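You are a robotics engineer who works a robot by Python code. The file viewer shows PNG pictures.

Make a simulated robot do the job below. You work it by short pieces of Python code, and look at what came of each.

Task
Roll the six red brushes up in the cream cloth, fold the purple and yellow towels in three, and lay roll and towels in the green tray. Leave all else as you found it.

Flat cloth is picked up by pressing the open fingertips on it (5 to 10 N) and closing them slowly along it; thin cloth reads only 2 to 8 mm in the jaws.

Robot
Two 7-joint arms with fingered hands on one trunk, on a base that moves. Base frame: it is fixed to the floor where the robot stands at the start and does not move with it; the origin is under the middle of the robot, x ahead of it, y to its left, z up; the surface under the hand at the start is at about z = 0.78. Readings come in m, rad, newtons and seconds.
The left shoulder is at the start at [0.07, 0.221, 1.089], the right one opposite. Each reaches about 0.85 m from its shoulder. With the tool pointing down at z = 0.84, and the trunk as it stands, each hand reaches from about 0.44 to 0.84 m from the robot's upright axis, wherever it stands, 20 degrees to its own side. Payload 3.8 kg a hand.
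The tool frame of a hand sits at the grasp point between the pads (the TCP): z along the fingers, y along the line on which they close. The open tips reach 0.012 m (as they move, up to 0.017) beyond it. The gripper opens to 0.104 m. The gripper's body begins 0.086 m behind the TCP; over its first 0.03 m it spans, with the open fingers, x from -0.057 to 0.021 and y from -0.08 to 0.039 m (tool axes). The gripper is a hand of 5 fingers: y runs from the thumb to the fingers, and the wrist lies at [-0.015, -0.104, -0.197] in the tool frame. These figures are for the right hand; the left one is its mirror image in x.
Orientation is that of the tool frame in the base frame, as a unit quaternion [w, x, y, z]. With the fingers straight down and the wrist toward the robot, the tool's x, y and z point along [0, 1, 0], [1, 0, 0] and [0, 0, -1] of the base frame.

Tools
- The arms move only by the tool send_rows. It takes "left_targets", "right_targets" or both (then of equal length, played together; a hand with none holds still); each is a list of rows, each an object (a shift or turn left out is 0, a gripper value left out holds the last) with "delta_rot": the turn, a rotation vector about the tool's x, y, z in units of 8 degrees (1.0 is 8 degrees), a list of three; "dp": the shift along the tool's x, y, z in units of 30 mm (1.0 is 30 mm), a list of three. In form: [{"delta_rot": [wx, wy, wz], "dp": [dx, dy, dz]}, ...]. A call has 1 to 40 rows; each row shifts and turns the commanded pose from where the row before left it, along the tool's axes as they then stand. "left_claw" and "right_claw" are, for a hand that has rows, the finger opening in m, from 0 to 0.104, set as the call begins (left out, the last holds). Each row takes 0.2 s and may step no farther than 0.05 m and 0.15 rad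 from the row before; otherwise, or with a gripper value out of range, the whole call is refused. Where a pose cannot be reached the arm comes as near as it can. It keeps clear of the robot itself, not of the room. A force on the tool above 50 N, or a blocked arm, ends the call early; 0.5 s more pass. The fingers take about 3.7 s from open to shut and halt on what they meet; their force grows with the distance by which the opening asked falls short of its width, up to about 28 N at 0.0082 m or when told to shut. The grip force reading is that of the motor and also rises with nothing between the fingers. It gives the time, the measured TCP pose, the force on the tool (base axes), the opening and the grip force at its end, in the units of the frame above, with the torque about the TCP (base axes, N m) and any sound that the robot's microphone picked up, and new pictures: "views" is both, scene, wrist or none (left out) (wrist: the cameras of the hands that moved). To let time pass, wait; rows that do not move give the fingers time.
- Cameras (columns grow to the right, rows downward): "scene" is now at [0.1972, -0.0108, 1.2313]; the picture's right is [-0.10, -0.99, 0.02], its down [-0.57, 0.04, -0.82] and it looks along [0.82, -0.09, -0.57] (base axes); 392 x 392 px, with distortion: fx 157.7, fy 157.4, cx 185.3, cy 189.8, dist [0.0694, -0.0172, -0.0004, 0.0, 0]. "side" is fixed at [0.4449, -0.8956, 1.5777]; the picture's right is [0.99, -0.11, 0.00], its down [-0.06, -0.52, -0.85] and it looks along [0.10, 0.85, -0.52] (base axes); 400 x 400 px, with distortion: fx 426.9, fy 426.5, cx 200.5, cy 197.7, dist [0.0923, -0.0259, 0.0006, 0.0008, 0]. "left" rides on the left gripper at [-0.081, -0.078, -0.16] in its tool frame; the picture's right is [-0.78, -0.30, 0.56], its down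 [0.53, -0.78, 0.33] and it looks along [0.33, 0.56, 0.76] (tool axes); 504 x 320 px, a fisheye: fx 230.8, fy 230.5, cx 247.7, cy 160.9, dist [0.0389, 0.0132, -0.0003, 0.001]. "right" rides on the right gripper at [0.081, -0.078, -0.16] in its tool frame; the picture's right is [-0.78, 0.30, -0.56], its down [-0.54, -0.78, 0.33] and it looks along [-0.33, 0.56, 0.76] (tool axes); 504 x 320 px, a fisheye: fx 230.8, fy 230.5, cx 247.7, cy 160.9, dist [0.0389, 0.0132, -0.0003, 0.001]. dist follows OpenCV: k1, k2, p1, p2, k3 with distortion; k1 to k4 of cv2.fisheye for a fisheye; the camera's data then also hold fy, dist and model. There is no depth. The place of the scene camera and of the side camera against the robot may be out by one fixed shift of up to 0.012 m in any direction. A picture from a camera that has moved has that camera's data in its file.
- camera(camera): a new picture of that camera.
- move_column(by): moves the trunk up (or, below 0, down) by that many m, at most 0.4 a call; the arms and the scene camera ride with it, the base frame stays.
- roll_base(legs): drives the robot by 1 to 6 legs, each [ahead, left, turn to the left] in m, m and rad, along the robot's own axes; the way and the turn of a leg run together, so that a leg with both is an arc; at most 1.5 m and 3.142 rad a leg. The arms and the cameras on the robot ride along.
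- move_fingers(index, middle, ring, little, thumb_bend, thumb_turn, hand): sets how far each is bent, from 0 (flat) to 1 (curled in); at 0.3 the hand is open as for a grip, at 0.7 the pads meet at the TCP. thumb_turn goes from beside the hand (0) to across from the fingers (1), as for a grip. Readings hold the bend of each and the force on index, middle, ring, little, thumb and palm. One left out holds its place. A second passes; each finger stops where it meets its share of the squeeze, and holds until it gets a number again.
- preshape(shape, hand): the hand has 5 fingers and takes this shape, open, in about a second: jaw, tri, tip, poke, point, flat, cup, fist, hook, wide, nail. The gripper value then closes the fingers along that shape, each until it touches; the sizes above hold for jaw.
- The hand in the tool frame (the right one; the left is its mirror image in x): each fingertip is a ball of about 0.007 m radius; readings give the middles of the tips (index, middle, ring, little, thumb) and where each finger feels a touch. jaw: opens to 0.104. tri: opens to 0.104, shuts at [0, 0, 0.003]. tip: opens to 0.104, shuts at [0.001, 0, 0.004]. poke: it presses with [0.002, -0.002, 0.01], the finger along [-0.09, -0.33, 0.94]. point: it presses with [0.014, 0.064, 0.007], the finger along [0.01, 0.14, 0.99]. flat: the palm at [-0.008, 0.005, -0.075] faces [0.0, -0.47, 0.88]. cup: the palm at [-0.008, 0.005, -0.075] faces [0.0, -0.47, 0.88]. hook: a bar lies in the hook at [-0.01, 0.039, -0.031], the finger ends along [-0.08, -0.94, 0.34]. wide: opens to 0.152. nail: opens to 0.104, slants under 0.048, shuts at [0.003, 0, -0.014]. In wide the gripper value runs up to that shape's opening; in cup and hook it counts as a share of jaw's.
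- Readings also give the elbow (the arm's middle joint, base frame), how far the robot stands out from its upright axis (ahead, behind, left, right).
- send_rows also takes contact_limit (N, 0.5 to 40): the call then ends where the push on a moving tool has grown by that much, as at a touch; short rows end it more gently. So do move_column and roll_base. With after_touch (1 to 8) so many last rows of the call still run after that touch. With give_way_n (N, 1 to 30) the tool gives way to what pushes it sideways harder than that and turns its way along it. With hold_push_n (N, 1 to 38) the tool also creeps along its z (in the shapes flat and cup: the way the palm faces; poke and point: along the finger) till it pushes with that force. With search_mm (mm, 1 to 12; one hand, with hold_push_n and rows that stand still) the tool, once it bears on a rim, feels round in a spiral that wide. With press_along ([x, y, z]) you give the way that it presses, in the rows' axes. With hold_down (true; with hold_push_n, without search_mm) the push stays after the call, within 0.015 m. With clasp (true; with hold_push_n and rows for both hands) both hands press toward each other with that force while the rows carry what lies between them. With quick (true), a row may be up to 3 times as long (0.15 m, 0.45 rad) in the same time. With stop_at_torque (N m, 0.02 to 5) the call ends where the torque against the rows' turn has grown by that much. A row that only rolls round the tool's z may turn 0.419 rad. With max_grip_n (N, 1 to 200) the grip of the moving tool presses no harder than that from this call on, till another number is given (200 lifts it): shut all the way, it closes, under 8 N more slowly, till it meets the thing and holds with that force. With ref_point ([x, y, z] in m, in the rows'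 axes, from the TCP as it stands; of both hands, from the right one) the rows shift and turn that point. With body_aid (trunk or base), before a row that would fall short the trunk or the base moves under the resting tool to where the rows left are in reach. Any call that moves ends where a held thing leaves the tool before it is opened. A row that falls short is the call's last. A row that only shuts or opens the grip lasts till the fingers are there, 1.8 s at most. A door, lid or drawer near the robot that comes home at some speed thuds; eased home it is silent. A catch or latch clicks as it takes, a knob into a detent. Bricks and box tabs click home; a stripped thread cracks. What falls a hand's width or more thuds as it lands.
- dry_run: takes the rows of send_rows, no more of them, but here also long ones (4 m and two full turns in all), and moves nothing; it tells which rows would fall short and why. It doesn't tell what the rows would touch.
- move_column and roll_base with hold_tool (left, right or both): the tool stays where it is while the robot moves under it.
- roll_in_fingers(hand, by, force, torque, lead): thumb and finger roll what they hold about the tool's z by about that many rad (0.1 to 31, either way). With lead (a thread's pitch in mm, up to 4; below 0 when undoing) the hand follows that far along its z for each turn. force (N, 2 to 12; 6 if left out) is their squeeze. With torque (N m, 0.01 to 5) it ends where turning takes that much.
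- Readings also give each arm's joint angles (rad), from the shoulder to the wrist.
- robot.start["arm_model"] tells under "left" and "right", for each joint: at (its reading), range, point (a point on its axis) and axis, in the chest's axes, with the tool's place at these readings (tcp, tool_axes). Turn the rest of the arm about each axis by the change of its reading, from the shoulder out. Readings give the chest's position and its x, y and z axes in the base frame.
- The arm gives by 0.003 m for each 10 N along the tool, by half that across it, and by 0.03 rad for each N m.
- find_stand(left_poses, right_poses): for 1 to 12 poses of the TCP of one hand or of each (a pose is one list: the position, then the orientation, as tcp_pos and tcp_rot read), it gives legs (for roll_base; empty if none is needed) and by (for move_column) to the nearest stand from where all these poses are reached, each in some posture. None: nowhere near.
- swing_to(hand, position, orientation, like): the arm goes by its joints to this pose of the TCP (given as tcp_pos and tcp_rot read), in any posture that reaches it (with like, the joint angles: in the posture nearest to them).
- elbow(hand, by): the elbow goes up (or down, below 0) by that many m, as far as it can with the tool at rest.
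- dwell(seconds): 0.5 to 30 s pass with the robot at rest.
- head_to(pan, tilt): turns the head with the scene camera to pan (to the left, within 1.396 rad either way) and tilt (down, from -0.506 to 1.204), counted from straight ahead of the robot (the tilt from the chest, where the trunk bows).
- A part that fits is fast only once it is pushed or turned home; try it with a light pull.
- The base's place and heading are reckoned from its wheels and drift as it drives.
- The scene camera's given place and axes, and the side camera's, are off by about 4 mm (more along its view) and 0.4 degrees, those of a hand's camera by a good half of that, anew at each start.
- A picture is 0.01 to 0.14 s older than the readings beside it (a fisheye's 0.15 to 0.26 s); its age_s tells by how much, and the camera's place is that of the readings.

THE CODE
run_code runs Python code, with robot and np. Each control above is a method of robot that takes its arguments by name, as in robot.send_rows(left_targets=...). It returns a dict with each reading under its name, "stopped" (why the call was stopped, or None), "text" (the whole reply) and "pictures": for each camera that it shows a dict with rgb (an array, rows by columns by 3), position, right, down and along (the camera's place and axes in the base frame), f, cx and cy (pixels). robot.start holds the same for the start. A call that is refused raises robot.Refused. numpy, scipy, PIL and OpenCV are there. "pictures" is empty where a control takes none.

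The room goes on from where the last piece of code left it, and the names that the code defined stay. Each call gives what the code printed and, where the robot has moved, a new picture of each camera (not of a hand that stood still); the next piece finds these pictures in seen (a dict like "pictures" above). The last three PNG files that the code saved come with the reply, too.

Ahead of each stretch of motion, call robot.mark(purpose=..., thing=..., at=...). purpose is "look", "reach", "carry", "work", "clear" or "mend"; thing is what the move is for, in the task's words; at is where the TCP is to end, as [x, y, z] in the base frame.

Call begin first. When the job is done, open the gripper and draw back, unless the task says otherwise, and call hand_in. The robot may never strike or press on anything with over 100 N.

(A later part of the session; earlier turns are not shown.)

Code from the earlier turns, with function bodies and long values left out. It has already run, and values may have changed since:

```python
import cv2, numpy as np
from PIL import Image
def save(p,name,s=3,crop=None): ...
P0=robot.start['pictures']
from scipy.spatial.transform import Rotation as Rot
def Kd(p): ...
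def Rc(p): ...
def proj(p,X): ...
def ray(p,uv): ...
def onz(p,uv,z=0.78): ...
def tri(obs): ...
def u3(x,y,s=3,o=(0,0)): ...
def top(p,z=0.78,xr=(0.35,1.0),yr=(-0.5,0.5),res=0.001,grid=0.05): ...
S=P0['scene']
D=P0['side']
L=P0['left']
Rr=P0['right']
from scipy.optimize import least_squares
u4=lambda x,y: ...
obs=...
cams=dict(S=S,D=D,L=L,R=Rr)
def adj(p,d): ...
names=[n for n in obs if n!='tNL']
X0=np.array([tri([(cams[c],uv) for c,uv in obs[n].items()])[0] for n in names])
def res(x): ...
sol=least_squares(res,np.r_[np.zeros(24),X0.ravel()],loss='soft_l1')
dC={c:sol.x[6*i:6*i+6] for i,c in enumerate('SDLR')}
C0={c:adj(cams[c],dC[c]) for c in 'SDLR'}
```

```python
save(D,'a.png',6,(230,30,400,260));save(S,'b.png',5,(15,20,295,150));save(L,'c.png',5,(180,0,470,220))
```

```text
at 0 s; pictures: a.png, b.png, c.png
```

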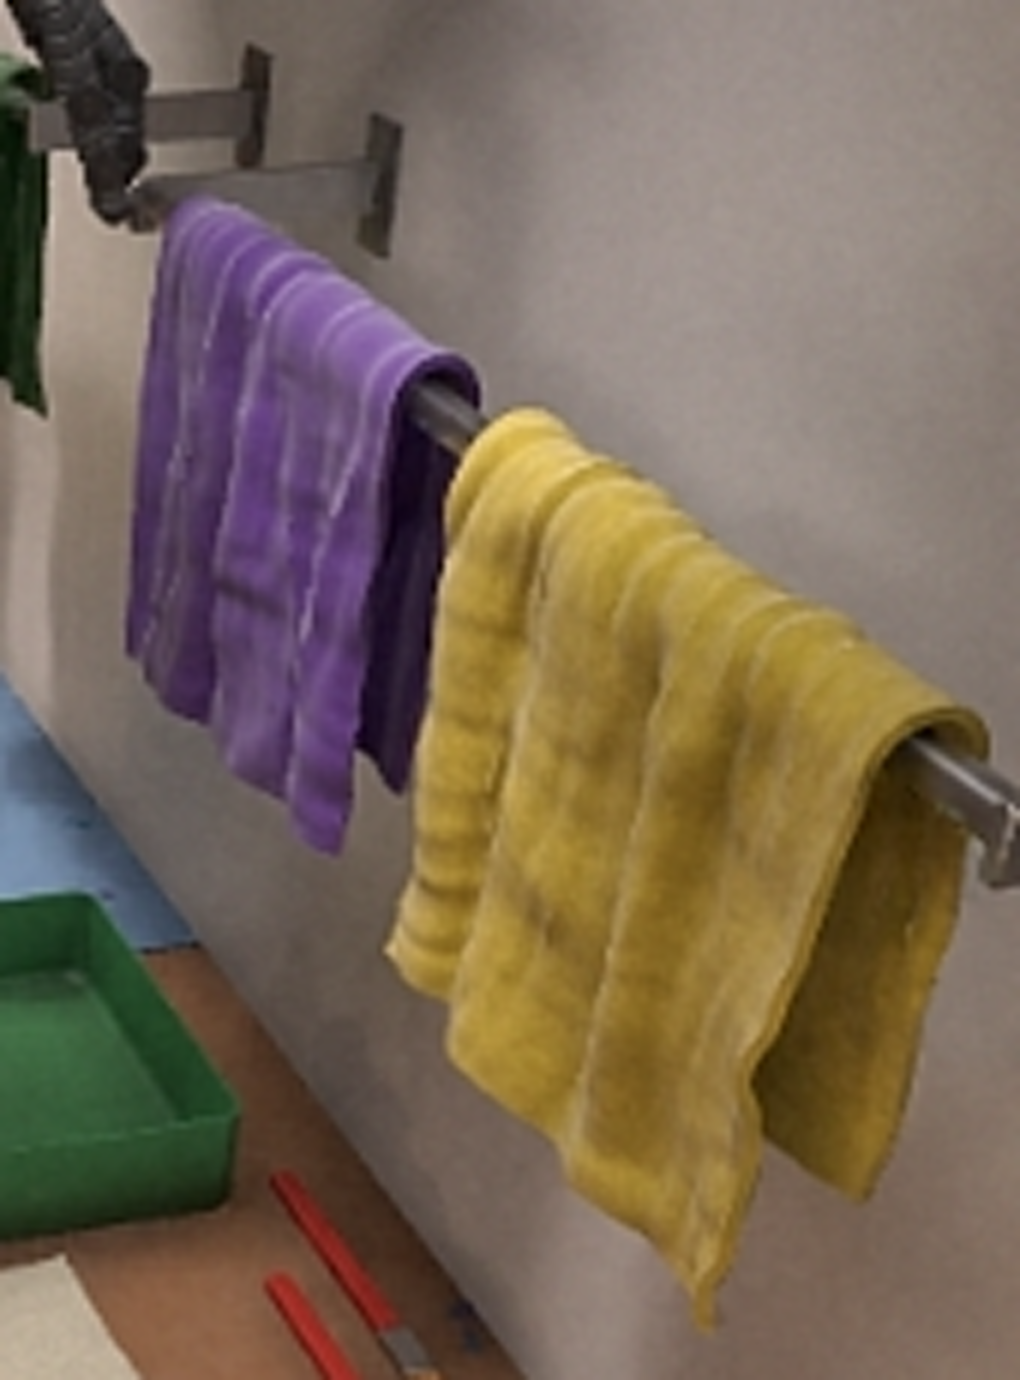

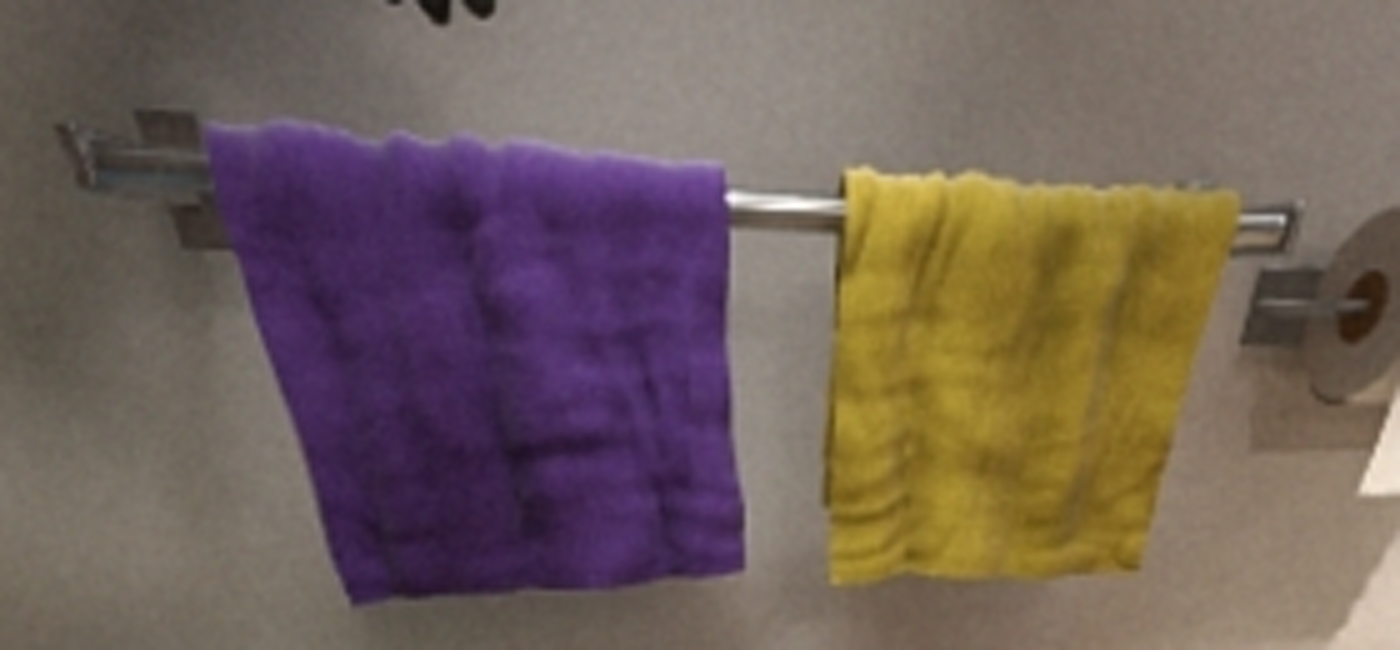

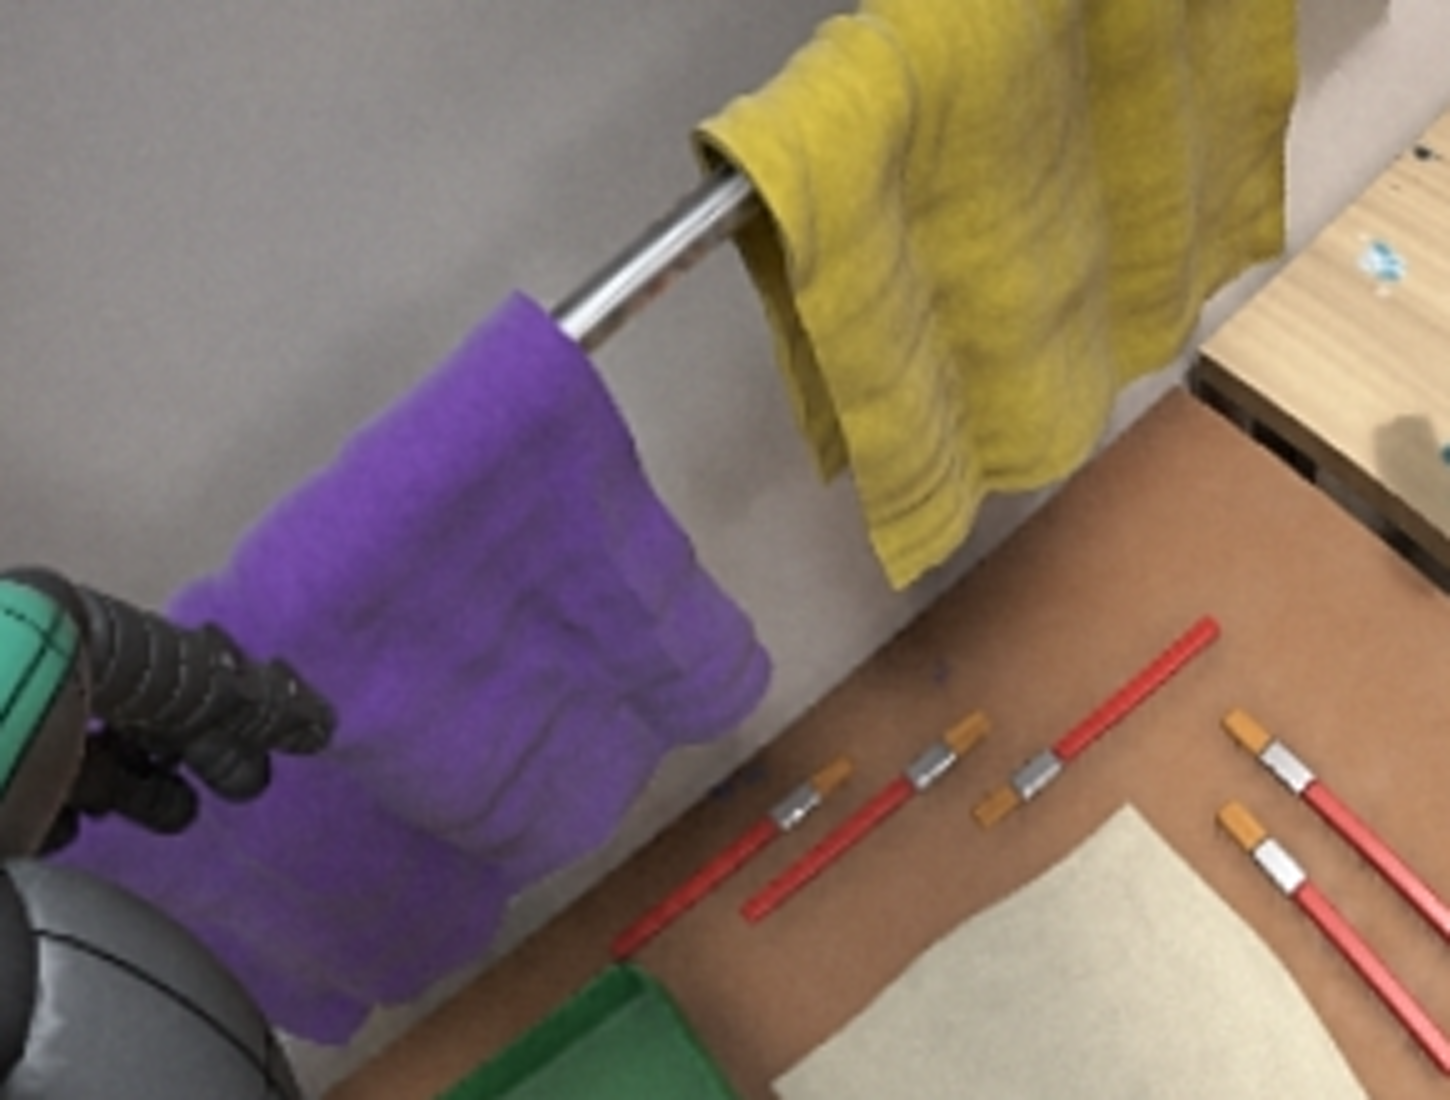

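```python
dD=lambda x,y:(C0['D'],u3(x,y,6,(230,30)));dS=lambda x,y:(C0['S'],u3(x,y,5,(15,20)));dL=lambda x,y:(C0['L'],u3(x,y,5,(180,0)));dR=lambda x,y:(C0['R'],u4(x,y))
TH=np.radians(7.3)
U=np.array([np.cos(TH),np.sin(TH),0]);V=np.array([-np.sin(TH),np.cos(TH),0]);Z=np.array([0,0,1.])
RT=np.array([U,V,Z]).T
def T(X): return np.round(np.array(X)@RT,4)
def B(u,v=None,z=None):
    if v is None: u,v,z=u
    return RT@np.array([u,v,z],float)
def tt(n,o):
    X,e=tri(o);print(n,X,'table',T(X),e)
tt('p top R',[dD(440,352),dS(722,165),dL(520,292)])
tt('p top L',[dD(200,197),dS(207,122)])
tt('y top L',[dD(520,408),dS(848,168),dL(700,128)])
tt('y top R',[dD(950,708),dS(1238,190),dR(1150,208)])
tt('rail R end',[dD(1000,815),dS(1285,225),dR(1185,272)])
tt('rail L end',[dD(140,205),dS(85,158)])
tt('y rear L',[dS(824,505),dL(825,482)])
tt('wall plate L',[dD(380,185),dS(185,178)])
for n in obs: print(n,T(tri([(C0[c],uv) for c,uv in obs[n].items()])[0]))
def onv(p,uv,v0):
    r=ray(p,uv);return p['position']+r*(v0-p['position']@V)/(r@V)
def onu(p,uv,u0):
    r=ray(p,uv);return p['position']+r*(u0-p['position']@U)/(r@U)
print('y rear R',T(onv(*dD(865,1200),-0.40)),'p rear R',T(onv(*dD(402,795),-0.105)))
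for q in [(870,770),(750,1080),(708,1330),(985,740),(965,860)]: print(q,T(onv(*dD(*q),-0.40)))
for q in [(395,395),(370,600),(335,855),(480,400)]: print(q,T(onv(*dD(*q),-0.105)))
```

```text
p top R [ 0.7717 -0.008   1.2819] table [ 0.7644 -0.106   1.2819] [0.0011, 0.002, 0.0016]
p top L [0.7384 0.2243 1.2792] table [0.7609 0.1287 1.2792] [0.0006, 0.0006]
y top L [ 0.7788 -0.0748  1.2842] table [ 0.763  -0.1732  1.2842] [0.0021, 0.0032, 0.0035]
y top R [ 0.8079 -0.3128  1.282 ] table [ 0.7616 -0.4129  1.282 ] [0.0004, 0.0031, 0.0031]
rail R end [ 0.806  -0.3504  1.2679] table [ 0.7549 -0.45    1.2679] [0.0021, 0.0024, 0.0012]
rail L end [0.7242 0.2747 1.2629] table [0.7532 0.1805 1.2629] [0.0003, 0.0003]
y rear L [ 0.7899 -0.0655  1.1126] table [ 0.7752 -0.1653  1.1126] [0.0002, 0.0002]
wall plate L [0.8411 0.2929 1.2637] table [0.8715 0.1837 1.2637] [0.0014, 0.0014]
cFL [0.6903 0.0243 0.787 ]
cFR [ 0.6872 -0.2444  0.7887]
cNR [ 0.4154 -0.2385  0.79  ]
cNL [0.4191 0.0314 0.7849]
b1 [ 0.4059 -0.1905  0.791 ]
b2 [ 0.4548 -0.2858  0.7919]
b3 [ 0.4927 -0.3362  0.7919]
b4 [ 0.733  -0.3628  0.7904]
b5 [ 0.7845 -0.0223  0.7899]
yBL [ 0.7446 -0.1657  1.0667]
yBR [ 0.742  -0.3996  1.0682]
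pBR [ 0.7472 -0.1055  1.0789]
pBL [0.7422 0.1333 1.0655]
tFR [0.7869 0.0464 0.8438]
tFL [0.7881 0.2832 0.8409]
tNR [0.4102 0.0455 0.8393]
tNL [0.4069 0.271  0.8468]
tabFR [ 0.8625 -0.4858  0.7898]
tabNR [ 0.3789 -0.4897  0.7769]
y rear R [ 0.7874 -0.4     1.1087] p rear R [ 0.7734 -0.105   1.1015]
(870, 770) [ 0.7531 -0.4     1.2589]
(750, 1080) [ 0.7386 -0.4     1.1602]
(708, 1330) [ 0.7438 -0.4     1.0662]
(985, 740) [ 0.786  -0.4     1.2637]
(965, 860) [ 0.7901 -0.4     1.2261]
(395, 395) [ 0.7484 -0.105   1.2677]
(370, 600) [ 0.7489 -0.105   1.188 ]
(335, 855) [ 0.7474 -0.105   1.0776]
(480, 400) [ 0.7824 -0.105   1.2628]
at 0 s; pictures: none, as the robot has not moved
```

```python
def avg(cam,n=6):
    ps=[robot.camera(camera=cam)['pictures'][cam] for i in range(n)]
    p=dict(ps[-1]);p['rgb']=np.mean([q['rgb'].astype(float) for q in ps],0).round().astype(np.uint8);return p
Da=avg('side');Sa=avg('scene')
save(Da,'a.png',8,(135,215,325,360));save(Sa,'b.png',9,(120,180,260,300))
r=robot.dwell.__doc__ if hasattr(robot.dwell,'__doc__') else None
print(r)
```

```text
None
at 0 s; pictures: a.png, b.png
```

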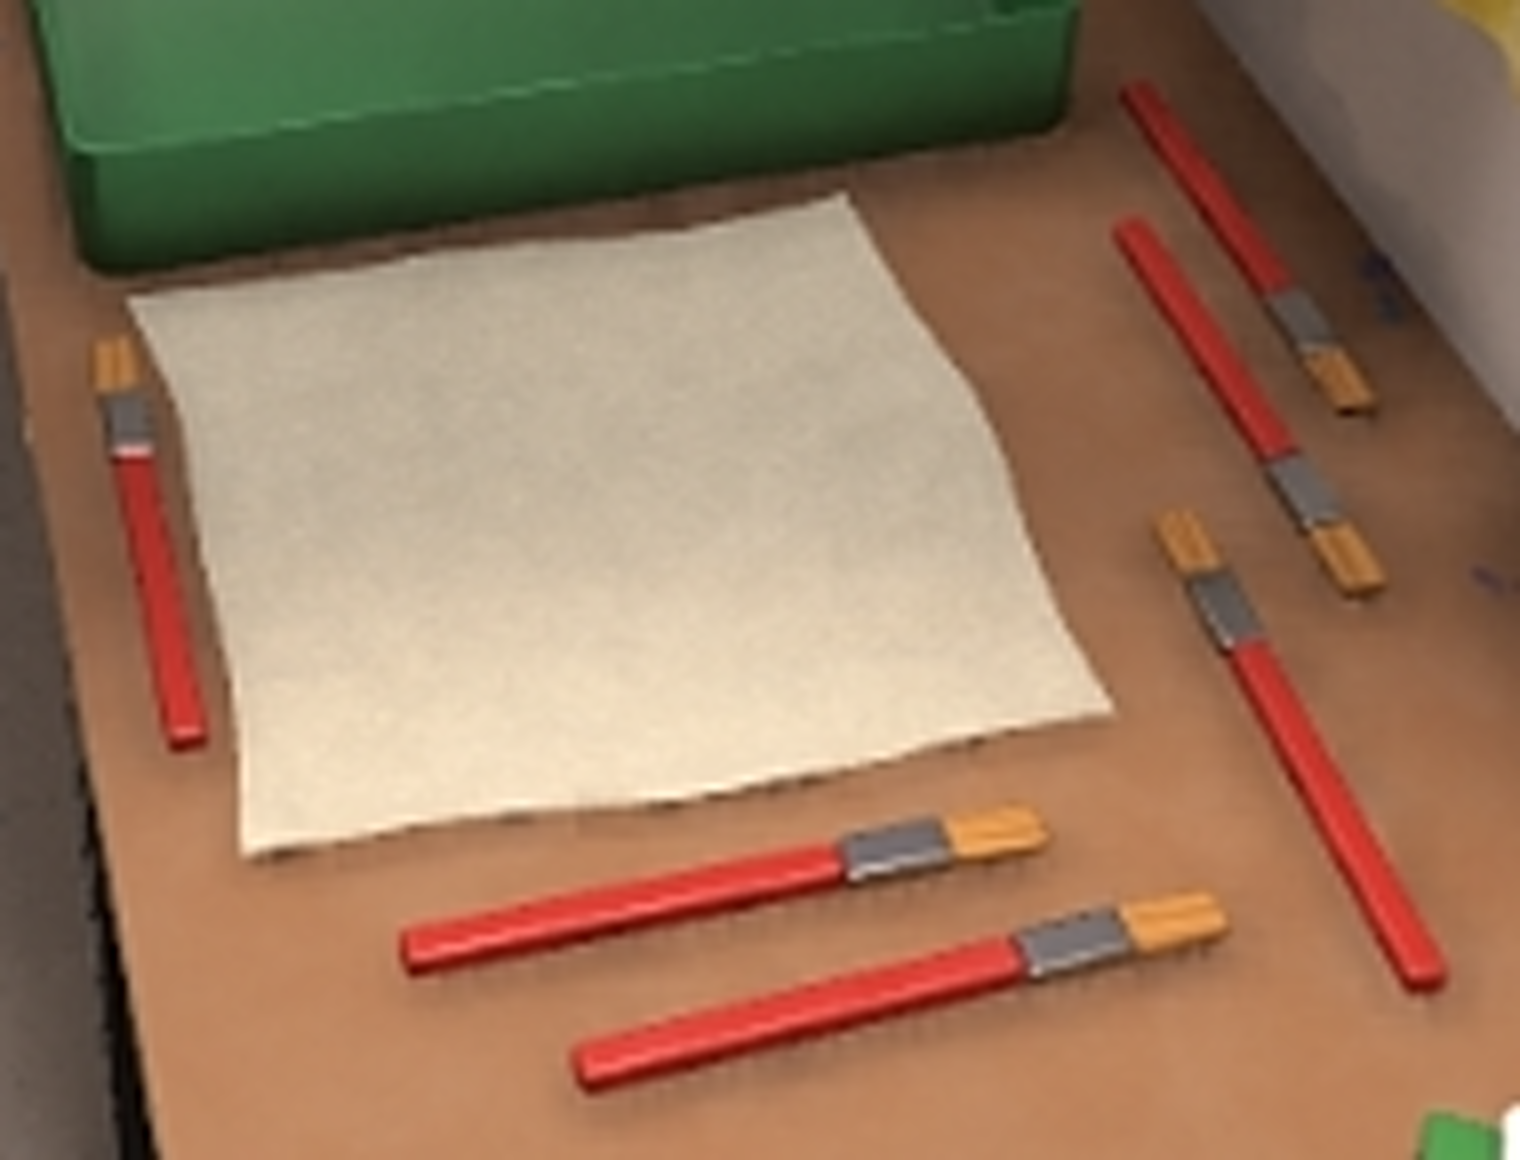

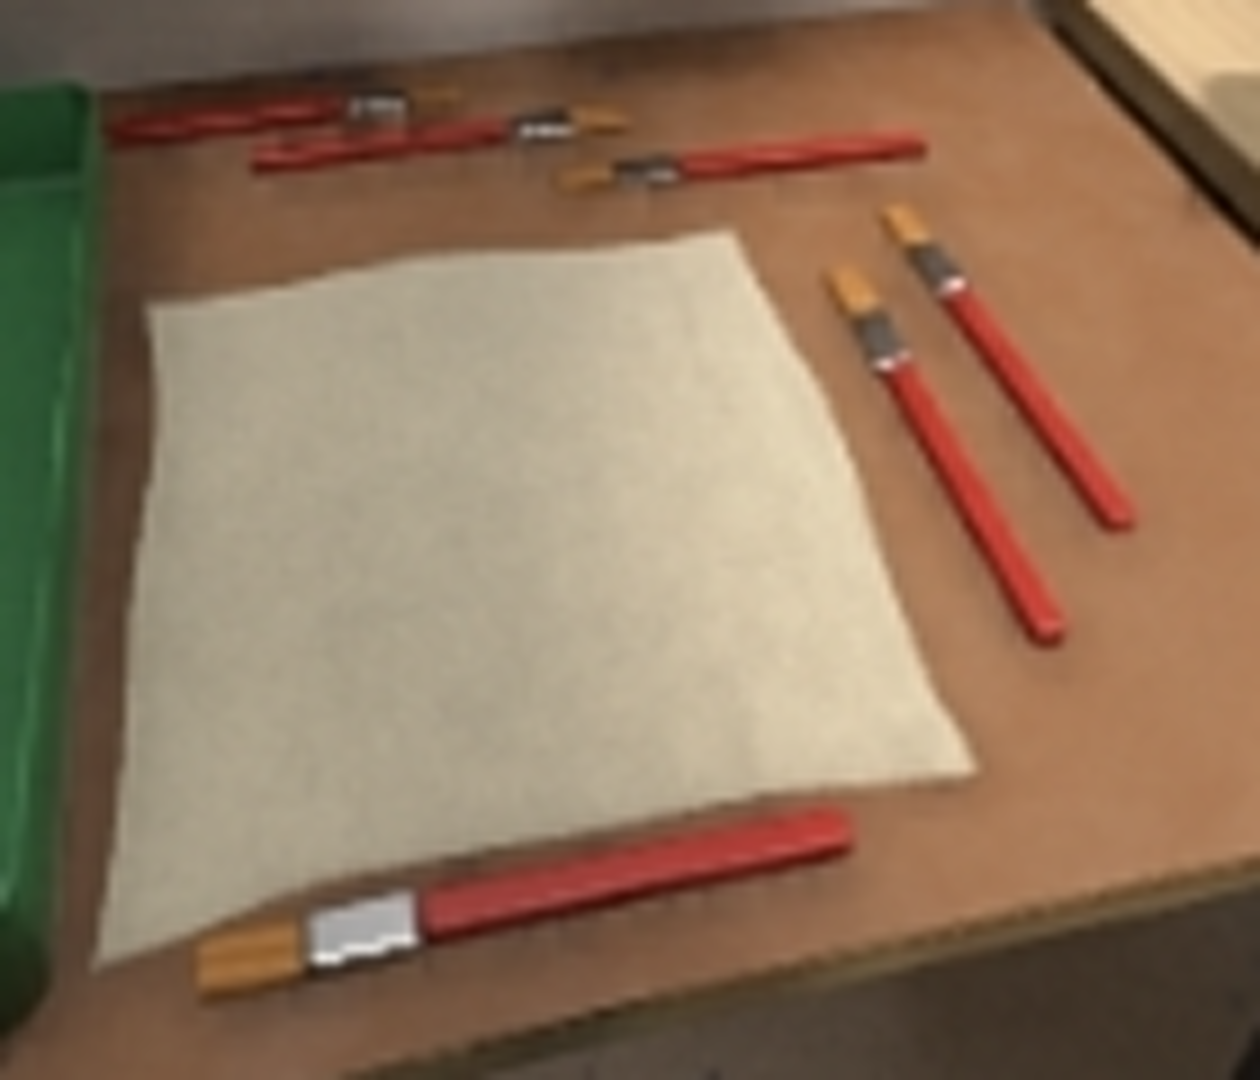

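```python
from scipy.spatial.transform import Slerp
def fix(p,name):
    if name=='side': return adj(p,dC['D'])
    if name=='scene': return adj(p,dC['S'])
    return p
def topT(p,z=0.783,ur=(0.36,0.88),vr=(-0.5,0.32),res=0.0007,grid=0.05):
    q=dict(p)
    for k in('position','right','down','along'): q[k]=np.array(p[k])@RT
    return top(q,z,ur,vr,res,grid)
def q2R(q): return Rot.from_quat([q[1],q[2],q[3],q[0]])
def R2q(R): q=R.as_quat(); return [float(q[3]),float(q[0]),float(q[1]),float(q[2])]
R0=Rot.from_matrix(np.array([V,U,-Z]).T)
def ori(yaw=0,pitch=0,roll=0):
    # yaw about world z (deg, left +), pitch + = fingers point along tool y (forward), roll about tool y
    return Rot.from_rotvec(Z*np.radians(yaw))*R0*Rot.from_rotvec([-np.radians(pitch),0,0])*Rot.from_rotvec([0,np.radians(roll),0])
print(T(ori(0,30).as_matrix()[:,2]),T(ori(0,0,20).as_matrix()[:,2]))
ST=dict(robot.start)
def upd(r):
    for k,v in r.items():
        if k!='pictures': ST[k]=v
    return r
def pose(h): return np.array(ST[h+'_tcp_pos'],float),q2R(ST[h+'_tcp_rot'])
def pl(p,R): return [float(x) for x in p]+R2q(R)
def mkrows(p0,Ra,path):
    rows=[]
    for p,R in path:
        rows.append(dict(dp=[float(x) for x in Ra.inv().apply(p-p0)/0.03],delta_rot=[float(x) for x in (Ra.inv()*R).as_rotvec()/np.radians(8)]))
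        p0,Ra=p,R
    return rows
def seg(a,b,n):
    sl=Slerp([0,1],Rot.concatenate([a[1],b[1]]))
    return [(a[0]+(b[0]-a[0])*t,sl(t)) for t in np.arange(1,n+1)/n]
def nseg(a,b,step=0.04,rstep=0.13):
    return max(1,int(np.ceil(np.linalg.norm(b[0]-a[0])/step-1e-6)),int(np.ceil((a[1].inv()*b[1]).magnitude()/rstep-1e-6)))
def plan(L=None,R=None,step=0.04,rstep=0.13,start=None):
    # L,R: lists of (pos table frame, Rot[, step]); equal length if both
    W={h:w for h,w in(('left',L),('right',R)) if w}
    cur={h:(start[h] if start else pose(h)) for h in W};out={h:[] for h in W}
    for i in range(len(next(iter(W.values())))):
        tg={h:(B(W[h][i][0]),W[h][i][1]) for h in W}
        n=max(nseg(cur[h],tg[h],W[h][i][2] if len(W[h][i])>2 else step,rstep) for h in W)
        for h in W: out[h]+=seg(cur[h],tg[h],n);cur[h]=tg[h]
    return out
def smooth(paths,it=1):
    o={}
    for h,pa in paths.items():
        P=np.array([pose(h)[0]]+[p for p,_ in pa])
        for k in range(it): P[1:-1]=0.25*P[:-2]+0.5*P[1:-1]+0.25*P[2:]
        o[h]=[(P[i+1],pa[i][1]) for i in range(len(pa))]
    return o
def dry(paths):
    kw={h+'_targets':mkrows(*pose(h),pa) for h,pa in paths.items()}
    r=robot.dry_run(**kw);return r['text']
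def rep(r,hs=('left','right')):
    for h in hs:
        print(h,'T',T(ST[h+'_tcp_pos']),'F',T(ST[h+'_force']).round(1),'gap',ST[h+'_finger_gap'],'gf',ST[h+'_grasp_force'],'ff',ST[h+'_finger forces'])
    print('t',ST['t'],'stopped',r.get('stopped'),[l for l in r['text'].split('\n') if not any(l.startswith(k) for k in('left_','right_','t:','trunk tr','robot x','stands','chest','head pan'))])
def run(paths,claw={},hold=0,quiet=False,**kw):
    rows={h:mkrows(*pose(h),pa)+[dict(dp=[0,0,0])]*hold for h,pa in paths.items()}
    n=len(next(iter(rows.values())))
    for i in range(0,n,40):
        a={h+'_targets':rows[h][i:i+40] for h in rows}
        if i==0: a.update({h+'_claw':c for h,c in claw.items()})
        r=upd(robot.send_rows(**a,**kw))
        if r['stopped']: break
    if not quiet: rep(r,list(paths))
    return r
def go(L=None,R=None,step=0.04,rstep=0.13,sm=0,**kw):
    pa=plan(L,R,step,rstep)
    if sm: pa=smooth(pa,sm)
    return run(pa,**kw)
def still(hs,n,claw={},**kw): return run({h:[] for h in hs},claw=claw,hold=n,**kw)
def mark(pu,thing,at): robot.mark(purpose=pu,thing=thing,at=[float(x) for x in B(at)])
Image.fromarray(topT(fix(Da,'side'),0.786)).save('a.png');Image.fromarray(topT(C0['L'],0.786)).save('b.png')
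for h,ps in dict(right=[((0.405,-0.10,0.785),ori()),((0.45,-0.10,0.785),ori()),((0.735,-0.26,0.785),ori()),((0.55,-0.29,0.785),ori(90)),((0.785,-0.12,0.785),ori())],left=[((0.405,-0.10,0.785),ori()),((0.45,-0.10,0.785),ori()),((0.785,-0.12,0.785),ori()),((0.815,-0.04,0.785),ori())]).items():
    for p,R in ps:
        print(h,p,dry({h:[(B(p),R)]}))
```

```text
[ 0.5    0.    -0.866] [ 0.      0.342  -0.9397]
right (0.405, -0.1, 0.785) every row is in reach
right fingertips at the last pose, as now bent (base frame): [[0.47, -0.035, 0.782], [0.473, -0.051, 0.781], [0.475, -0.068, 0.785], [0.475, -0.083, 0.804], [0.355, -0.056, 0.783]]
right (0.45, -0.1, 0.785) every row is in reach
right fingertips at the last pose, as now bent (base frame): [[0.515, -0.029, 0.782], [0.518, -0.046, 0.781], [0.52, -0.063, 0.785], [0.52, -0.078, 0.804], [0.399, -0.05, 0.783]]
right (0.735, -0.26, 0.785) right hand would fall short: row 1 (row 1: joint 1, 2 at its end (1 is at the shoulder); short by 0.091 m and 0.017 rad; another posture of the arm reaches the last pose; with body_aid the robot looks for a place from which the rows are in reach)
right fingertips at the last pose, as now bent (base frame): [[0.818, -0.151, 0.782], [0.821, -0.168, 0.781], [0.823, -0.185, 0.785], [0.823, -0.2, 0.804], [0.702, -0.172, 0.783]]
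right (0.55, -0.29, 0.785) right hand would fall short: row 1 (row 1: joint 1, 7 at its end (1 is at the shoulder); short by 0.391 m and 1.1 rad; another posture of the arm reaches the last pose; with body_aid the robot looks for a place from which the rows are in reach)
right fingertips at the last pose, as now bent (base frame): [[0.568, -0.161, 0.782], [0.585, -0.158, 0.781], [0.602, -0.156, 0.785], [0.617, -0.156, 0.804], [0.589, -0.276, 0.783]]
right (0.785, -0.12, 0.785) right hand would fall short: row 1 (row 1: joint 1, 2 at its end (1 is at the shoulder); short by 0.237 m and 0.035 rad; the last pose is in reach with the trunk moved by -0.1 m; with body_aid the robot looks for a place from which the rows are in reach)
right fingertips at the last pose, as now bent (base frame): [[0.849, -0.006, 0.782], [0.853, -0.023, 0.781], [0.855, -0.04, 0.785], [0.855, -0.055, 0.804], [0.734, -0.027, 0.783]]
left (0.405, -0.1, 0.785) every row is in reach
left fingertips at the last pose, as now bent (base frame): [[0.472, -0.046, 0.782], [0.471, -0.029, 0.781], [0.47, -0.012, 0.785], [0.465, 0.003, 0.804], [0.355, -0.055, 0.783]]
left (0.45, -0.1, 0.785) every row is in reach
left fingertips at the last pose, as now bent (base frame): [[0.517, -0.04, 0.782], [0.516, -0.023, 0.781], [0.514, -0.006, 0.785], [0.509, 0.008, 0.804], [0.4, -0.049, 0.783]]
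left (0.785, -0.12, 0.785) left hand would fall short: row 1 (row 1: the arm is stretched; short by 0.102 m and 0.017 rad; the last pose is in reach with the trunk moved by -0.1 m; with body_aid the robot looks for a place from which the rows are in reach)
left fingertips at the last pose, as now bent (base frame): [[0.852, -0.017, 0.782], [0.85, 0.0, 0.781], [0.849, 0.017, 0.785], [0.844, 0.031, 0.804], [0.735, -0.026, 0.783]]
left (0.815, -0.04, 0.785) left hand would fall short: row 1 (row 1: the arm is stretched; short by 0.09 m and 0.035 rad; the last pose is in reach with the trunk moved by -0.1 m; with body_aid the robot looks for a place from which the rows are in reach)
left fingertips at the last pose, as now bent (base frame): [[0.871, 0.066, 0.782], [0.87, 0.083, 0.781], [0.869, 0.1, 0.785], [0.864, 0.114, 0.804], [0.754, 0.057, 0.783]]
at 0 s; pictures: scene, side, a.png, b.png
```

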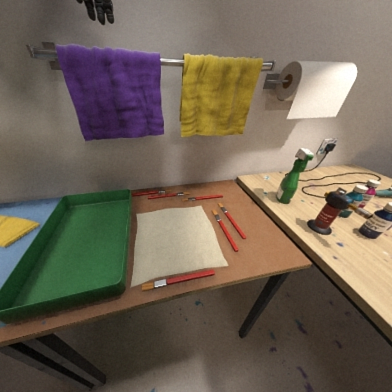

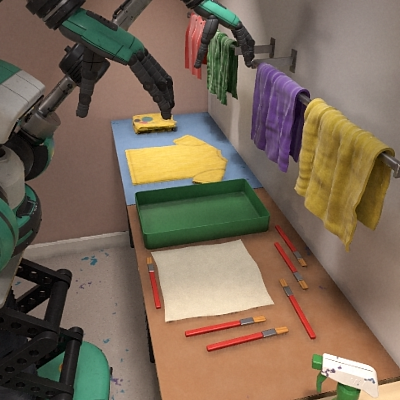

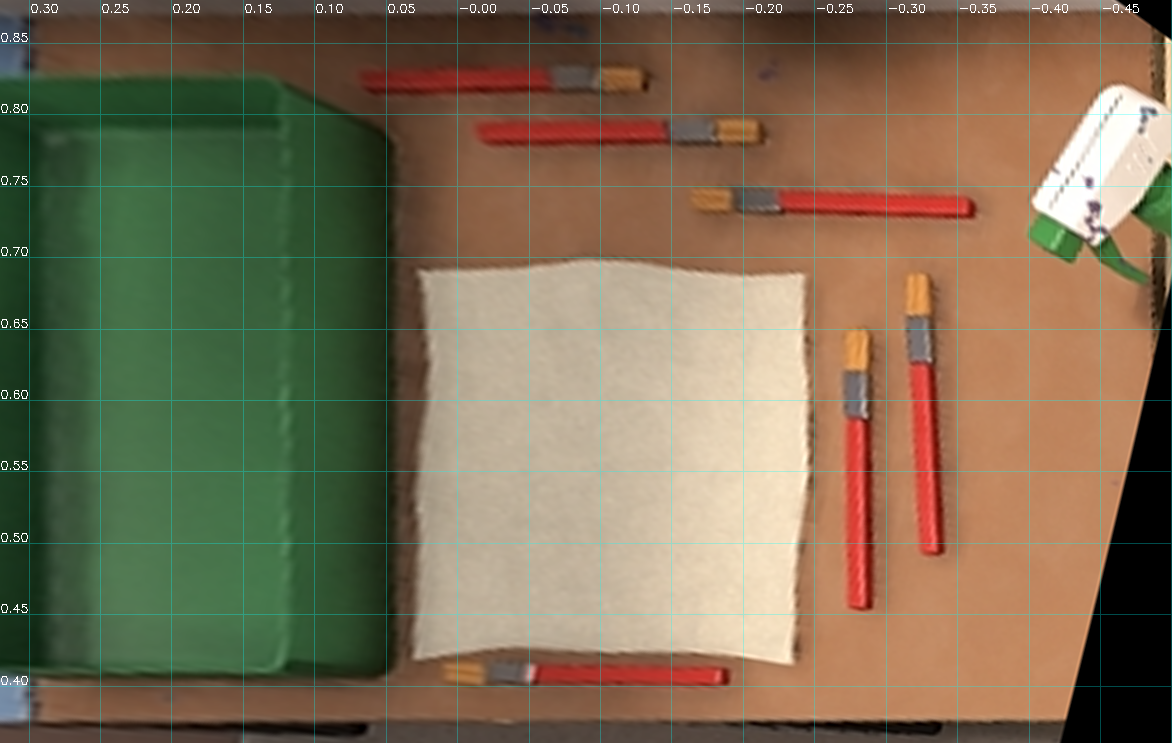

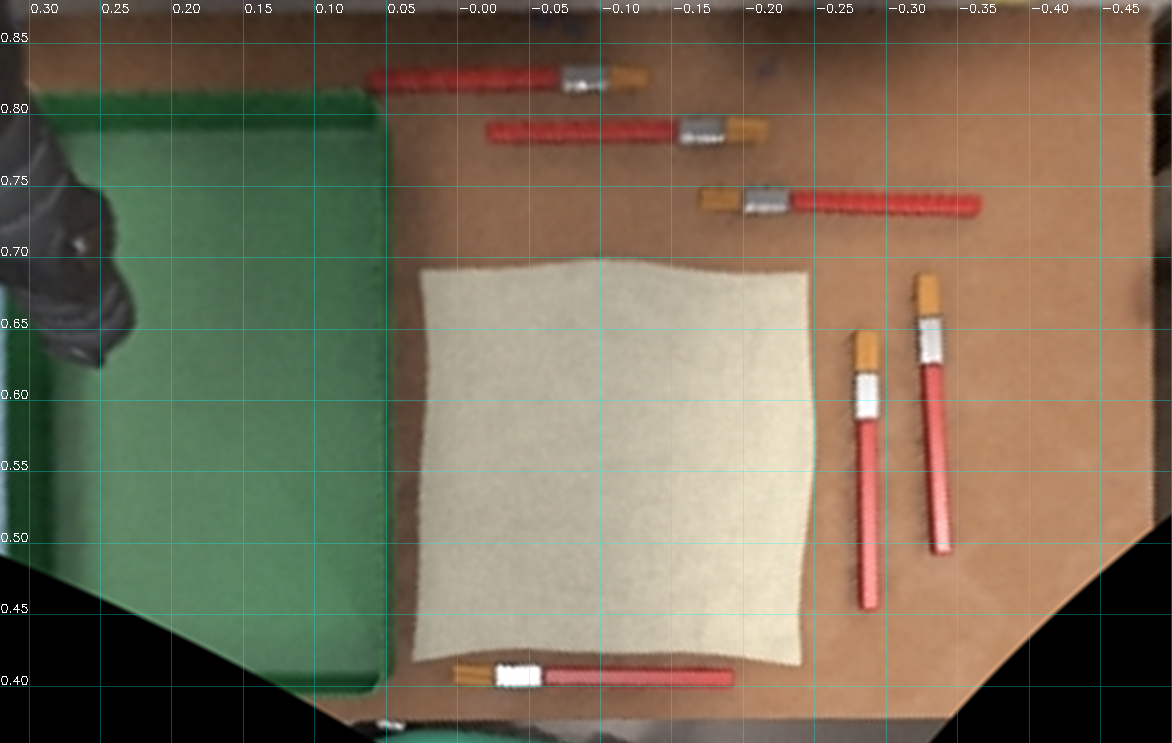

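```python
AM=robot.start['arm_model']
def fk(h,q,chest=None):
    m=AM[h];cp,ca=chest if chest else (np.array(ST['chest position']),np.array(ST['chest axes']).T)
    Rm=np.eye(3);t=np.zeros(3);pts=[]
    for i in range(7):
        a=np.array(m['axis'][i]);a=a/np.linalg.norm(a);p=np.array(m['point'][i])
        pts.append(Rm@p+t)
        Ri=Rot.from_rotvec(a*(q[i]-m['at'][i])).as_matrix()
        t=t+Rm@(p-Ri@p);Rm=Rm@Ri
    P=Rm@np.array(m['tcp'])+t;Rt=Rm@np.array(m['tool_axes']).T
    return cp+ca@P,Rot.from_matrix(ca@Rt),np.array([cp+ca@x for x in pts])
for h in('left','right'):
    p,R,pts=fk(h,ST[h+'_joint angles']);print(p,R2q(R),pts.round(3))
def ik(h,p,R,q0,chest=None,w=0.002):
    lo,hi=np.array(AM[h]['range']).T
    def f(q):
        P,Rq,_=fk(h,q,chest);return np.r_[P-p,0.2*(R.inv()*Rq).as_rotvec(),w*(q-q0)]
    s=least_squares(f,np.clip(q0,lo+.03,hi-.03),bounds=(lo+.02,hi-.02))
    return s.x,float(np.linalg.norm(s.fun[:6]))
rng=np.random.default_rng(0)
for h in('left','right'):
    lo,hi=np.array(AM[h]['range']).T
    for i in range(14):
        q,e=ik(h,B(0.58,-0.11,0.79),ori(),rng.uniform(lo,hi),w=1e-4)
        if e<0.002: print(h,q.round(2),T(fk(h,q)[2][3]))
Rp=[pl(B(0.407,-0.095,0.785),ori()),pl(B(0.552,-0.286,0.785),ori(90)),pl(B(0.59,-0.334,0.785),ori(92)),pl(B(0.738,-0.268,0.785),ori()),pl(B(0.586,-0.11,0.80),ori())]
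Lp=[pl(B(0.788,-0.118,0.785),ori()),pl(B(0.824,-0.035,0.785),ori()),pl(B(0.586,-0.11,0.80),ori())]
print(robot.find_stand(right_poses=Rp)['text']);print(robot.find_stand(left_poses=Lp)['text']);print(robot.find_stand(left_poses=Lp,right_poses=Rp)['text'])
```

```text
[0.60434206 0.08502517 1.31938587] [0.0029913639578241693, 0.7055293411944021, 0.7086743874237228, -0.00011430256308916513] [[0.07  0.152 1.088]
 [0.07  0.221 1.089]
 [0.133 0.224 1.149]
 [0.279 0.202 1.293]
 [0.356 0.188 1.369]
 [0.499 0.1   1.516]
 [0.532 0.1   1.472]]
[ 0.39988872 -0.29353498  1.35483178] [0.004158819252287616, 0.706804986639226, 0.7073896580769059, -0.0030474136884037005] [[ 0.07  -0.152  1.088]
 [ 0.07  -0.221  1.088]
 [ 0.065 -0.278  1.155]
 [ 0.076 -0.397  1.324]
 [ 0.142 -0.383  1.409]
 [ 0.295 -0.307  1.552]
 [ 0.328 -0.307  1.508]]
left [ 2.3  -0.17 -2.55  1.49  1.5  -0.69  1.86] [0.3464 0.1122 1.2083]
left [ 1.36  0.24 -1.36  1.49 -2.61  1.48 -1.81] [0.3684 0.2161 0.9766]
left [ 1.81  0.21 -1.89  1.49 -2.2   1.22 -1.52] [0.3906 0.2072 1.0865]
left [ 1.92  0.17 -2.03  1.49 -2.09  1.12 -1.45] [0.3889 0.1951 1.1165]
left [ 0.72 -0.27 -0.49  1.49 -0.37 -1.54  0.6 ] [0.2419 0.0985 0.8591]
left [ 1.15  0.16 -1.1   1.49  0.3  -1.56  1.15] [0.3426 0.2004 0.9279]
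left [ 1.51  0.25 -1.53  1.49  0.67 -1.41  1.43] [0.3801 0.2193 1.011 ]
right [ 1.06  0.41 -0.98  1.68  0.45 -1.4   0.82] [ 0.2458 -0.3501  0.9171]
right [ 0.58 -0.36 -0.17  1.68 -0.32 -1.46  0.01] [ 0.1786 -0.137   0.8457]
right [ 1.61  0.55 -1.65  1.68 -2.34  1.13 -1.93] [ 0.2833 -0.387   1.0407]
right [ 0.9   0.29 -0.77  1.68 -2.84  1.46 -2.48] [ 0.2298 -0.3173  0.8821]
right [ 2.31  0.15 -2.55  1.68 -1.97  0.55 -1.43] [ 0.3    -0.288   1.2132]
legs: [[0.075, -0.075, 0.0]]
by: -0.1
legs: [[0.15, 0.0, 0.0]]
by: -0.1
legs: [[0.075, -0.15, 0.0]]
by: -0.1
at 0 s; pictures: scene, side
```

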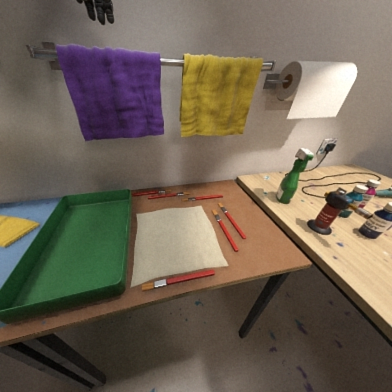

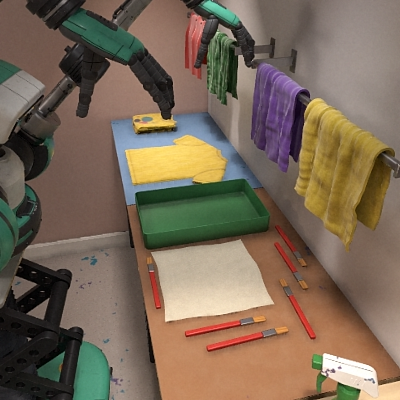

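```python
def chestat(u,v,hd,z=1.0,bow=0.3,fx=0.06):
    Rz=Rot.from_rotvec(Z*(TH+hd));return B(u,v,z)+Rz.apply([fx,0,0]),(Rz*Rot.from_rotvec([0,bow,0])).as_matrix()
ch=chestat(0.06,-0.11,0)
qR=np.array([1.06,0.41,-0.98,1.68,0.45,-1.4,0.82]);qL=np.array([1.15,0.16,-1.1,1.49,0.3,-1.56,1.15])
for h,q0,ps in [('right',qR,[((0.552,-0.286,0.785),ori(90)),((0.59,-0.334,0.785),ori(92)),((0.6,-0.11,0.79),ori()),((0.738,-0.268,0.785),ori()),((0.407,-0.095,0.785),ori())]),('left',qL,[((0.407,-0.095,0.785),ori()),((0.824,-0.035,0.785),ori()),((0.788,-0.118,0.785),ori()),((0.56,-0.04,0.79),ori(0,-45)),((0.56,-0.04,0.79),ori(0,45))])]:
    for p,R in ps:
        q,e=ik(h,B(p),R,q0,ch);pts=fk(h,q,ch)[2];print(h,p,q.round(2),round(e,4),'elbow',T(pts[3]),'wrist',T(pts[5]))
print(dry({'left':[(B(0.42,0.04,1.04),ori(-7))]}))
q,e=ik('right',B(0.42,-0.25,1.04),ori(80),qR);print(q.round(2),e,T(fk('right',q)[2]))
s3=lambda x,y:(C0['S'],u3(x,y))
tt('spray top',[s3(915,455),dR(1090,685)]);tt('spray base',[s3(850,600),dR(930,760)]);tt('torch base',[s3(958,680),dR(905,917)]);tt('torch top',[s3(1020,572),dR(995,885)])
```

```text
right (0.552, -0.286, 0.785) [ 0.9   0.69 -0.3   1.88  1.5  -1.77 -0.82] 0.0001 elbow [ 0.3109 -0.5111  0.8142] wrist [ 0.567  -0.3903  0.9823]
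right (0.59, -0.334, 0.785) [ 0.99  0.69 -0.29  1.66  1.51 -1.84 -1.01] 0.0001 elbow [ 0.3268 -0.5097  0.828 ] wrist [ 0.6087 -0.4378  0.9823]
right (0.6, -0.11, 0.79) [ 1.21  0.3  -0.93  1.96  0.41 -1.86  1.03] 0.0 elbow [ 0.3951 -0.3948  0.8276] wrist [ 0.4956 -0.1249  0.9873]
right (0.738, -0.268, 0.785) [ 1.29  0.55 -0.77  1.58  0.63 -1.48  0.65] 0.0 elbow [ 0.3868 -0.4651  0.8626] wrist [ 0.6336 -0.2829  0.9823]
right (0.407, -0.095, 0.785) [ 1.69  0.36 -1.49  2.46  0.86 -1.99  1.91] 0.0001 elbow [ 0.4372 -0.4074  0.9393] wrist [ 0.3026 -0.11    0.9822]
left (0.407, -0.095, 0.785) [ 1.68  0.45 -1.47  2.49  0.89 -1.99  1.87] 0.011 elbow [0.4297 0.2105 0.9394] wrist [ 0.3114 -0.0934  0.9848]
left (0.824, -0.035, 0.785) [ 1.53  0.17 -0.88  0.97  0.57 -1.3   0.58] 0.0 elbow [0.4395 0.1375 0.9097] wrist [ 0.7194 -0.02    0.9822]
left (0.788, -0.118, 0.785) [ 1.52  0.05 -0.94  1.04  0.49 -1.39  0.75] 0.0 elbow [0.4387 0.1028 0.9034] wrist [ 0.6835 -0.103   0.9823]
left (0.56, -0.04, 0.79) [ 1.51  0.44 -1.04  1.54  1.33 -1.99  0.99] 0.0 elbow [0.4202 0.2128 0.9046] wrist [ 0.6256 -0.025   1.0034]
left (0.56, -0.04, 0.79) [ 0.99  0.8  -1.33  2.45 -0.56 -1.54  1.39] 0.0 elbow [0.3059 0.2997 0.8189] wrist [ 0.3467 -0.025   0.8557]
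every row is in reach
left fingertips at the last pose, as now bent (base frame): [[0.469, 0.088, 1.037], [0.47, 0.105, 1.036], [0.471, 0.122, 1.04], [0.468, 0.137, 1.059], [0.352, 0.093, 1.038]]
[ 1.19  0.69 -0.26  1.84  1.72 -1.99 -0.54] 4.353495723052228e-05 [[ 0.0498 -0.1597  1.0885]
 [ 0.041  -0.2282  1.0885]
 [ 0.0893 -0.2908  1.0505]
 [ 0.2225 -0.4334  0.983 ]
 [ 0.299  -0.4217  1.0598]
 [ 0.4166 -0.3554  1.2373]
 [ 0.4223 -0.3228  1.1933]]
spray top [ 0.7121 -0.5155  1.0209] table [ 0.6408 -0.6018  1.0209] [0.0042, 0.0042]
spray base [ 0.6932 -0.503   0.8164] table [ 0.6237 -0.587   0.8164] [0.0023, 0.0023]
torch base [ 0.5496 -0.5386  0.8111] table [ 0.4767 -0.6041  0.8111] [0.0008, 0.0008]
torch top [ 0.5546 -0.5274  0.9612] table [ 0.4831 -0.5936  0.9612] [0.0005, 0.0005]
at 0 s; pictures: scene, side
```

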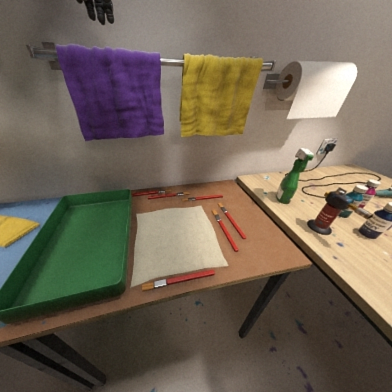

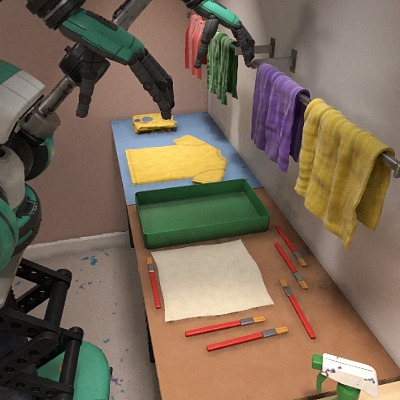

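```python
def chk(h,q0,ps,ch=None):
    for p,R in ps:
        q,e=ik(h,B(p),R,q0,ch);pts=fk(h,q,ch)[2];print(h,p,q.round(2),round(e,4),'elbow',T(pts[3]),'wrist',T(pts[5]))
chk('right',qR,[((0.552,-0.286,0.785),ori(90)),((0.552,-0.286,0.9),ori(90)),((0.59,-0.334,0.785),ori(92)),((0.6,-0.11,0.79),ori()),((0.407,-0.095,0.785),ori())])
chk('left',qL,[((0.407,-0.095,0.785),ori()),((0.6,-0.11,0.79),ori())])
print(robot.find_stand(right_poses=Rp[1:3]+Rp[4:])['text'])
ch=chestat(0.12,-0.11,0,1.097,0.21,0.031)
chk('right',qR,[((0.552,-0.286,0.785),ori(90)),((0.59,-0.334,0.785),ori(92)),((0.6,-0.11,0.79),ori()),((0.738,-0.268,0.785),ori())],ch)
chk('left',qL,[((0.824,-0.035,0.785),ori()),((0.788,-0.118,0.785),ori()),((0.6,-0.04,0.79),ori(0,-45)),((0.6,-0.04,0.79),ori(0,45))],ch)
```

```text
right (0.552, -0.286, 0.785) [ 1.08  0.5  -0.5   1.09  1.36 -1.71 -1.42] 0.0001 elbow [ 0.2408 -0.3817  0.9378] wrist [ 0.567  -0.3904  0.9823]
right (0.552, -0.286, 0.9) [ 1.24  0.5  -0.45  1.17  1.41 -1.89 -1.25] 0.0001 elbow [ 0.261  -0.3866  0.9758] wrist [ 0.567  -0.3904  1.0973]
right (0.59, -0.334, 0.785) [ 1.35  0.36 -0.49  0.53  1.23 -1.74 -1.75] 0.0003 elbow [ 0.2907 -0.3519  0.9962] wrist [ 0.6083 -0.4377  0.9823]
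right (0.6, -0.11, 0.79) [ 1.09  0.38 -0.97  1.59  0.46 -1.37  0.79] 0.0 elbow [ 0.2554 -0.3406  0.9224] wrist [ 0.4956 -0.1249  0.9873]
right (0.407, -0.095, 0.785) [ 0.81  0.63 -1.06  2.31  0.29 -1.65  1.09] 0.0 elbow [ 0.174  -0.3986  0.8898] wrist [ 0.3026 -0.1099  0.9823]
left (0.407, -0.095, 0.785) [ 0.95  0.26 -1.25  2.06  0.16 -1.91  1.4 ] 0.0 elbow [0.304  0.2335 0.8815] wrist [ 0.3026 -0.08    0.9823]
left (0.6, -0.11, 0.79) [ 1.18  0.14 -1.09  1.4   0.31 -1.51  1.12] 0.0 elbow [0.3461 0.1936 0.934 ] wrist [ 0.4955 -0.095   0.9873]
legs: [[0.075, 0.0, 0.0]]
by: -0.1
right (0.552, -0.286, 0.785) [ 0.55  0.83 -0.38  1.96  1.47 -1.5  -0.95] 0.0001 elbow [ 0.2839 -0.5393  0.9047] wrist [ 0.5671 -0.3903  0.9823]
right (0.59, -0.334, 0.785) [ 0.62  0.78 -0.31  1.74  1.48 -1.62 -1.14] 0.0001 elbow [ 0.3022 -0.5289  0.9035] wrist [ 0.6087 -0.4378  0.9823]
right (0.6, -0.11, 0.79) [ 0.93  0.39 -1.07  2.01  0.25 -1.7   1.13] 0.0 elbow [ 0.3853 -0.4189  0.8882] wrist [ 0.4956 -0.1249  0.9873]
right (0.738, -0.268, 0.785) [ 1.01  0.64 -0.86  1.68  0.54 -1.31  0.77] 0.0 elbow [ 0.3806 -0.487   0.9293] wrist [ 0.6336 -0.2829  0.9823]
left (0.824, -0.035, 0.785) [ 1.25  0.26 -0.98  1.13  0.51 -1.19  0.72] 0.0 elbow [0.4472 0.1637 0.958 ] wrist [ 0.7195 -0.02    0.9823]
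left (0.788, -0.118, 0.785) [ 1.24  0.14 -1.05  1.18  0.42 -1.29  0.88] 0.0 elbow [0.4489 0.1261 0.9517] wrist [ 0.6835 -0.103   0.9823]
left (0.6, -0.04, 0.79) [ 1.08  0.31 -0.81  1.46  0.92 -1.99  0.8 ] 0.0 elbow [0.4205 0.1787 0.9204] wrist [ 0.6656 -0.025   1.0034]
left (0.6, -0.04, 0.79) [ 0.88  0.78 -1.54  2.2  -0.75 -1.45  1.65] 0.0001 elbow [0.3326 0.2952 0.9103] wrist [ 0.3867 -0.0251  0.8557]
at 0 s; pictures: scene, side
```

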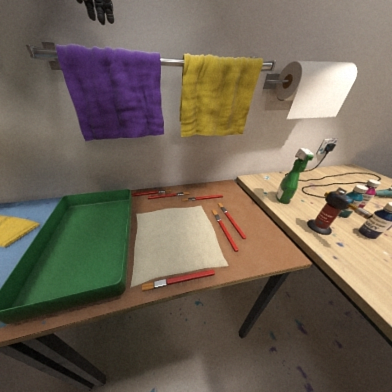

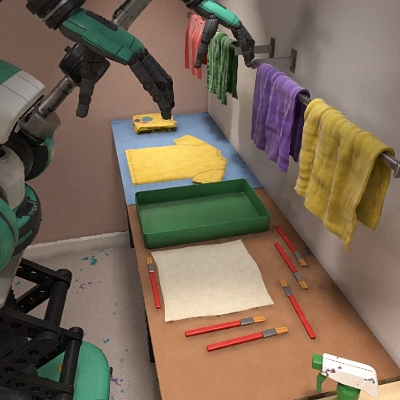

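```python
mark('reach','red brush',(0.407,-0.09,0.785))
r=upd(robot.preshape(shape='nail',hand='left'))
pa=smooth(plan(L=[((0.47,-0.04,1.05),ori()),((0.407,-0.09,0.86),ori())],step=0.04),2)
print(dry(pa))
r=run(pa,claw={'left':0.024});print(ST['left_fingertips'],ST['left_joint angles'],ST['chest position'])
```

```text
every row is in reach
left fingertips at the last pose, as now bent (base frame): [[0.472, -0.03, 0.857], [0.409, -0.029, 0.903], [0.403, -0.013, 0.91], [0.4, -0.003, 0.915], [0.356, -0.045, 0.858]]
left T [ 0.4061 -0.089   0.8597] F [ 0.1  0.1 -0.2] gap 0.0237 gf 0.1 ff [0.0, 0.1, 0.1, 0.0, 0.1, 0.0]
t 4.5 stopped None ["left joints allow a turn about the tool's z of: [4.538, -1.222]"]
[[-0.0034, 0.0187, -0.0136], [0.009, -0.0038, -0.0471], [0.0249, -0.0069, -0.0546], [0.0357, -0.0091, -0.0622], [-0.0022, -0.0199, -0.015]] [2.059, 0.281, -1.874, 2.136, 1.086, -1.508, 2.042] [0.0306, 0.0001, 1.0969]
at 4 s; pictures: scene, left, side
```

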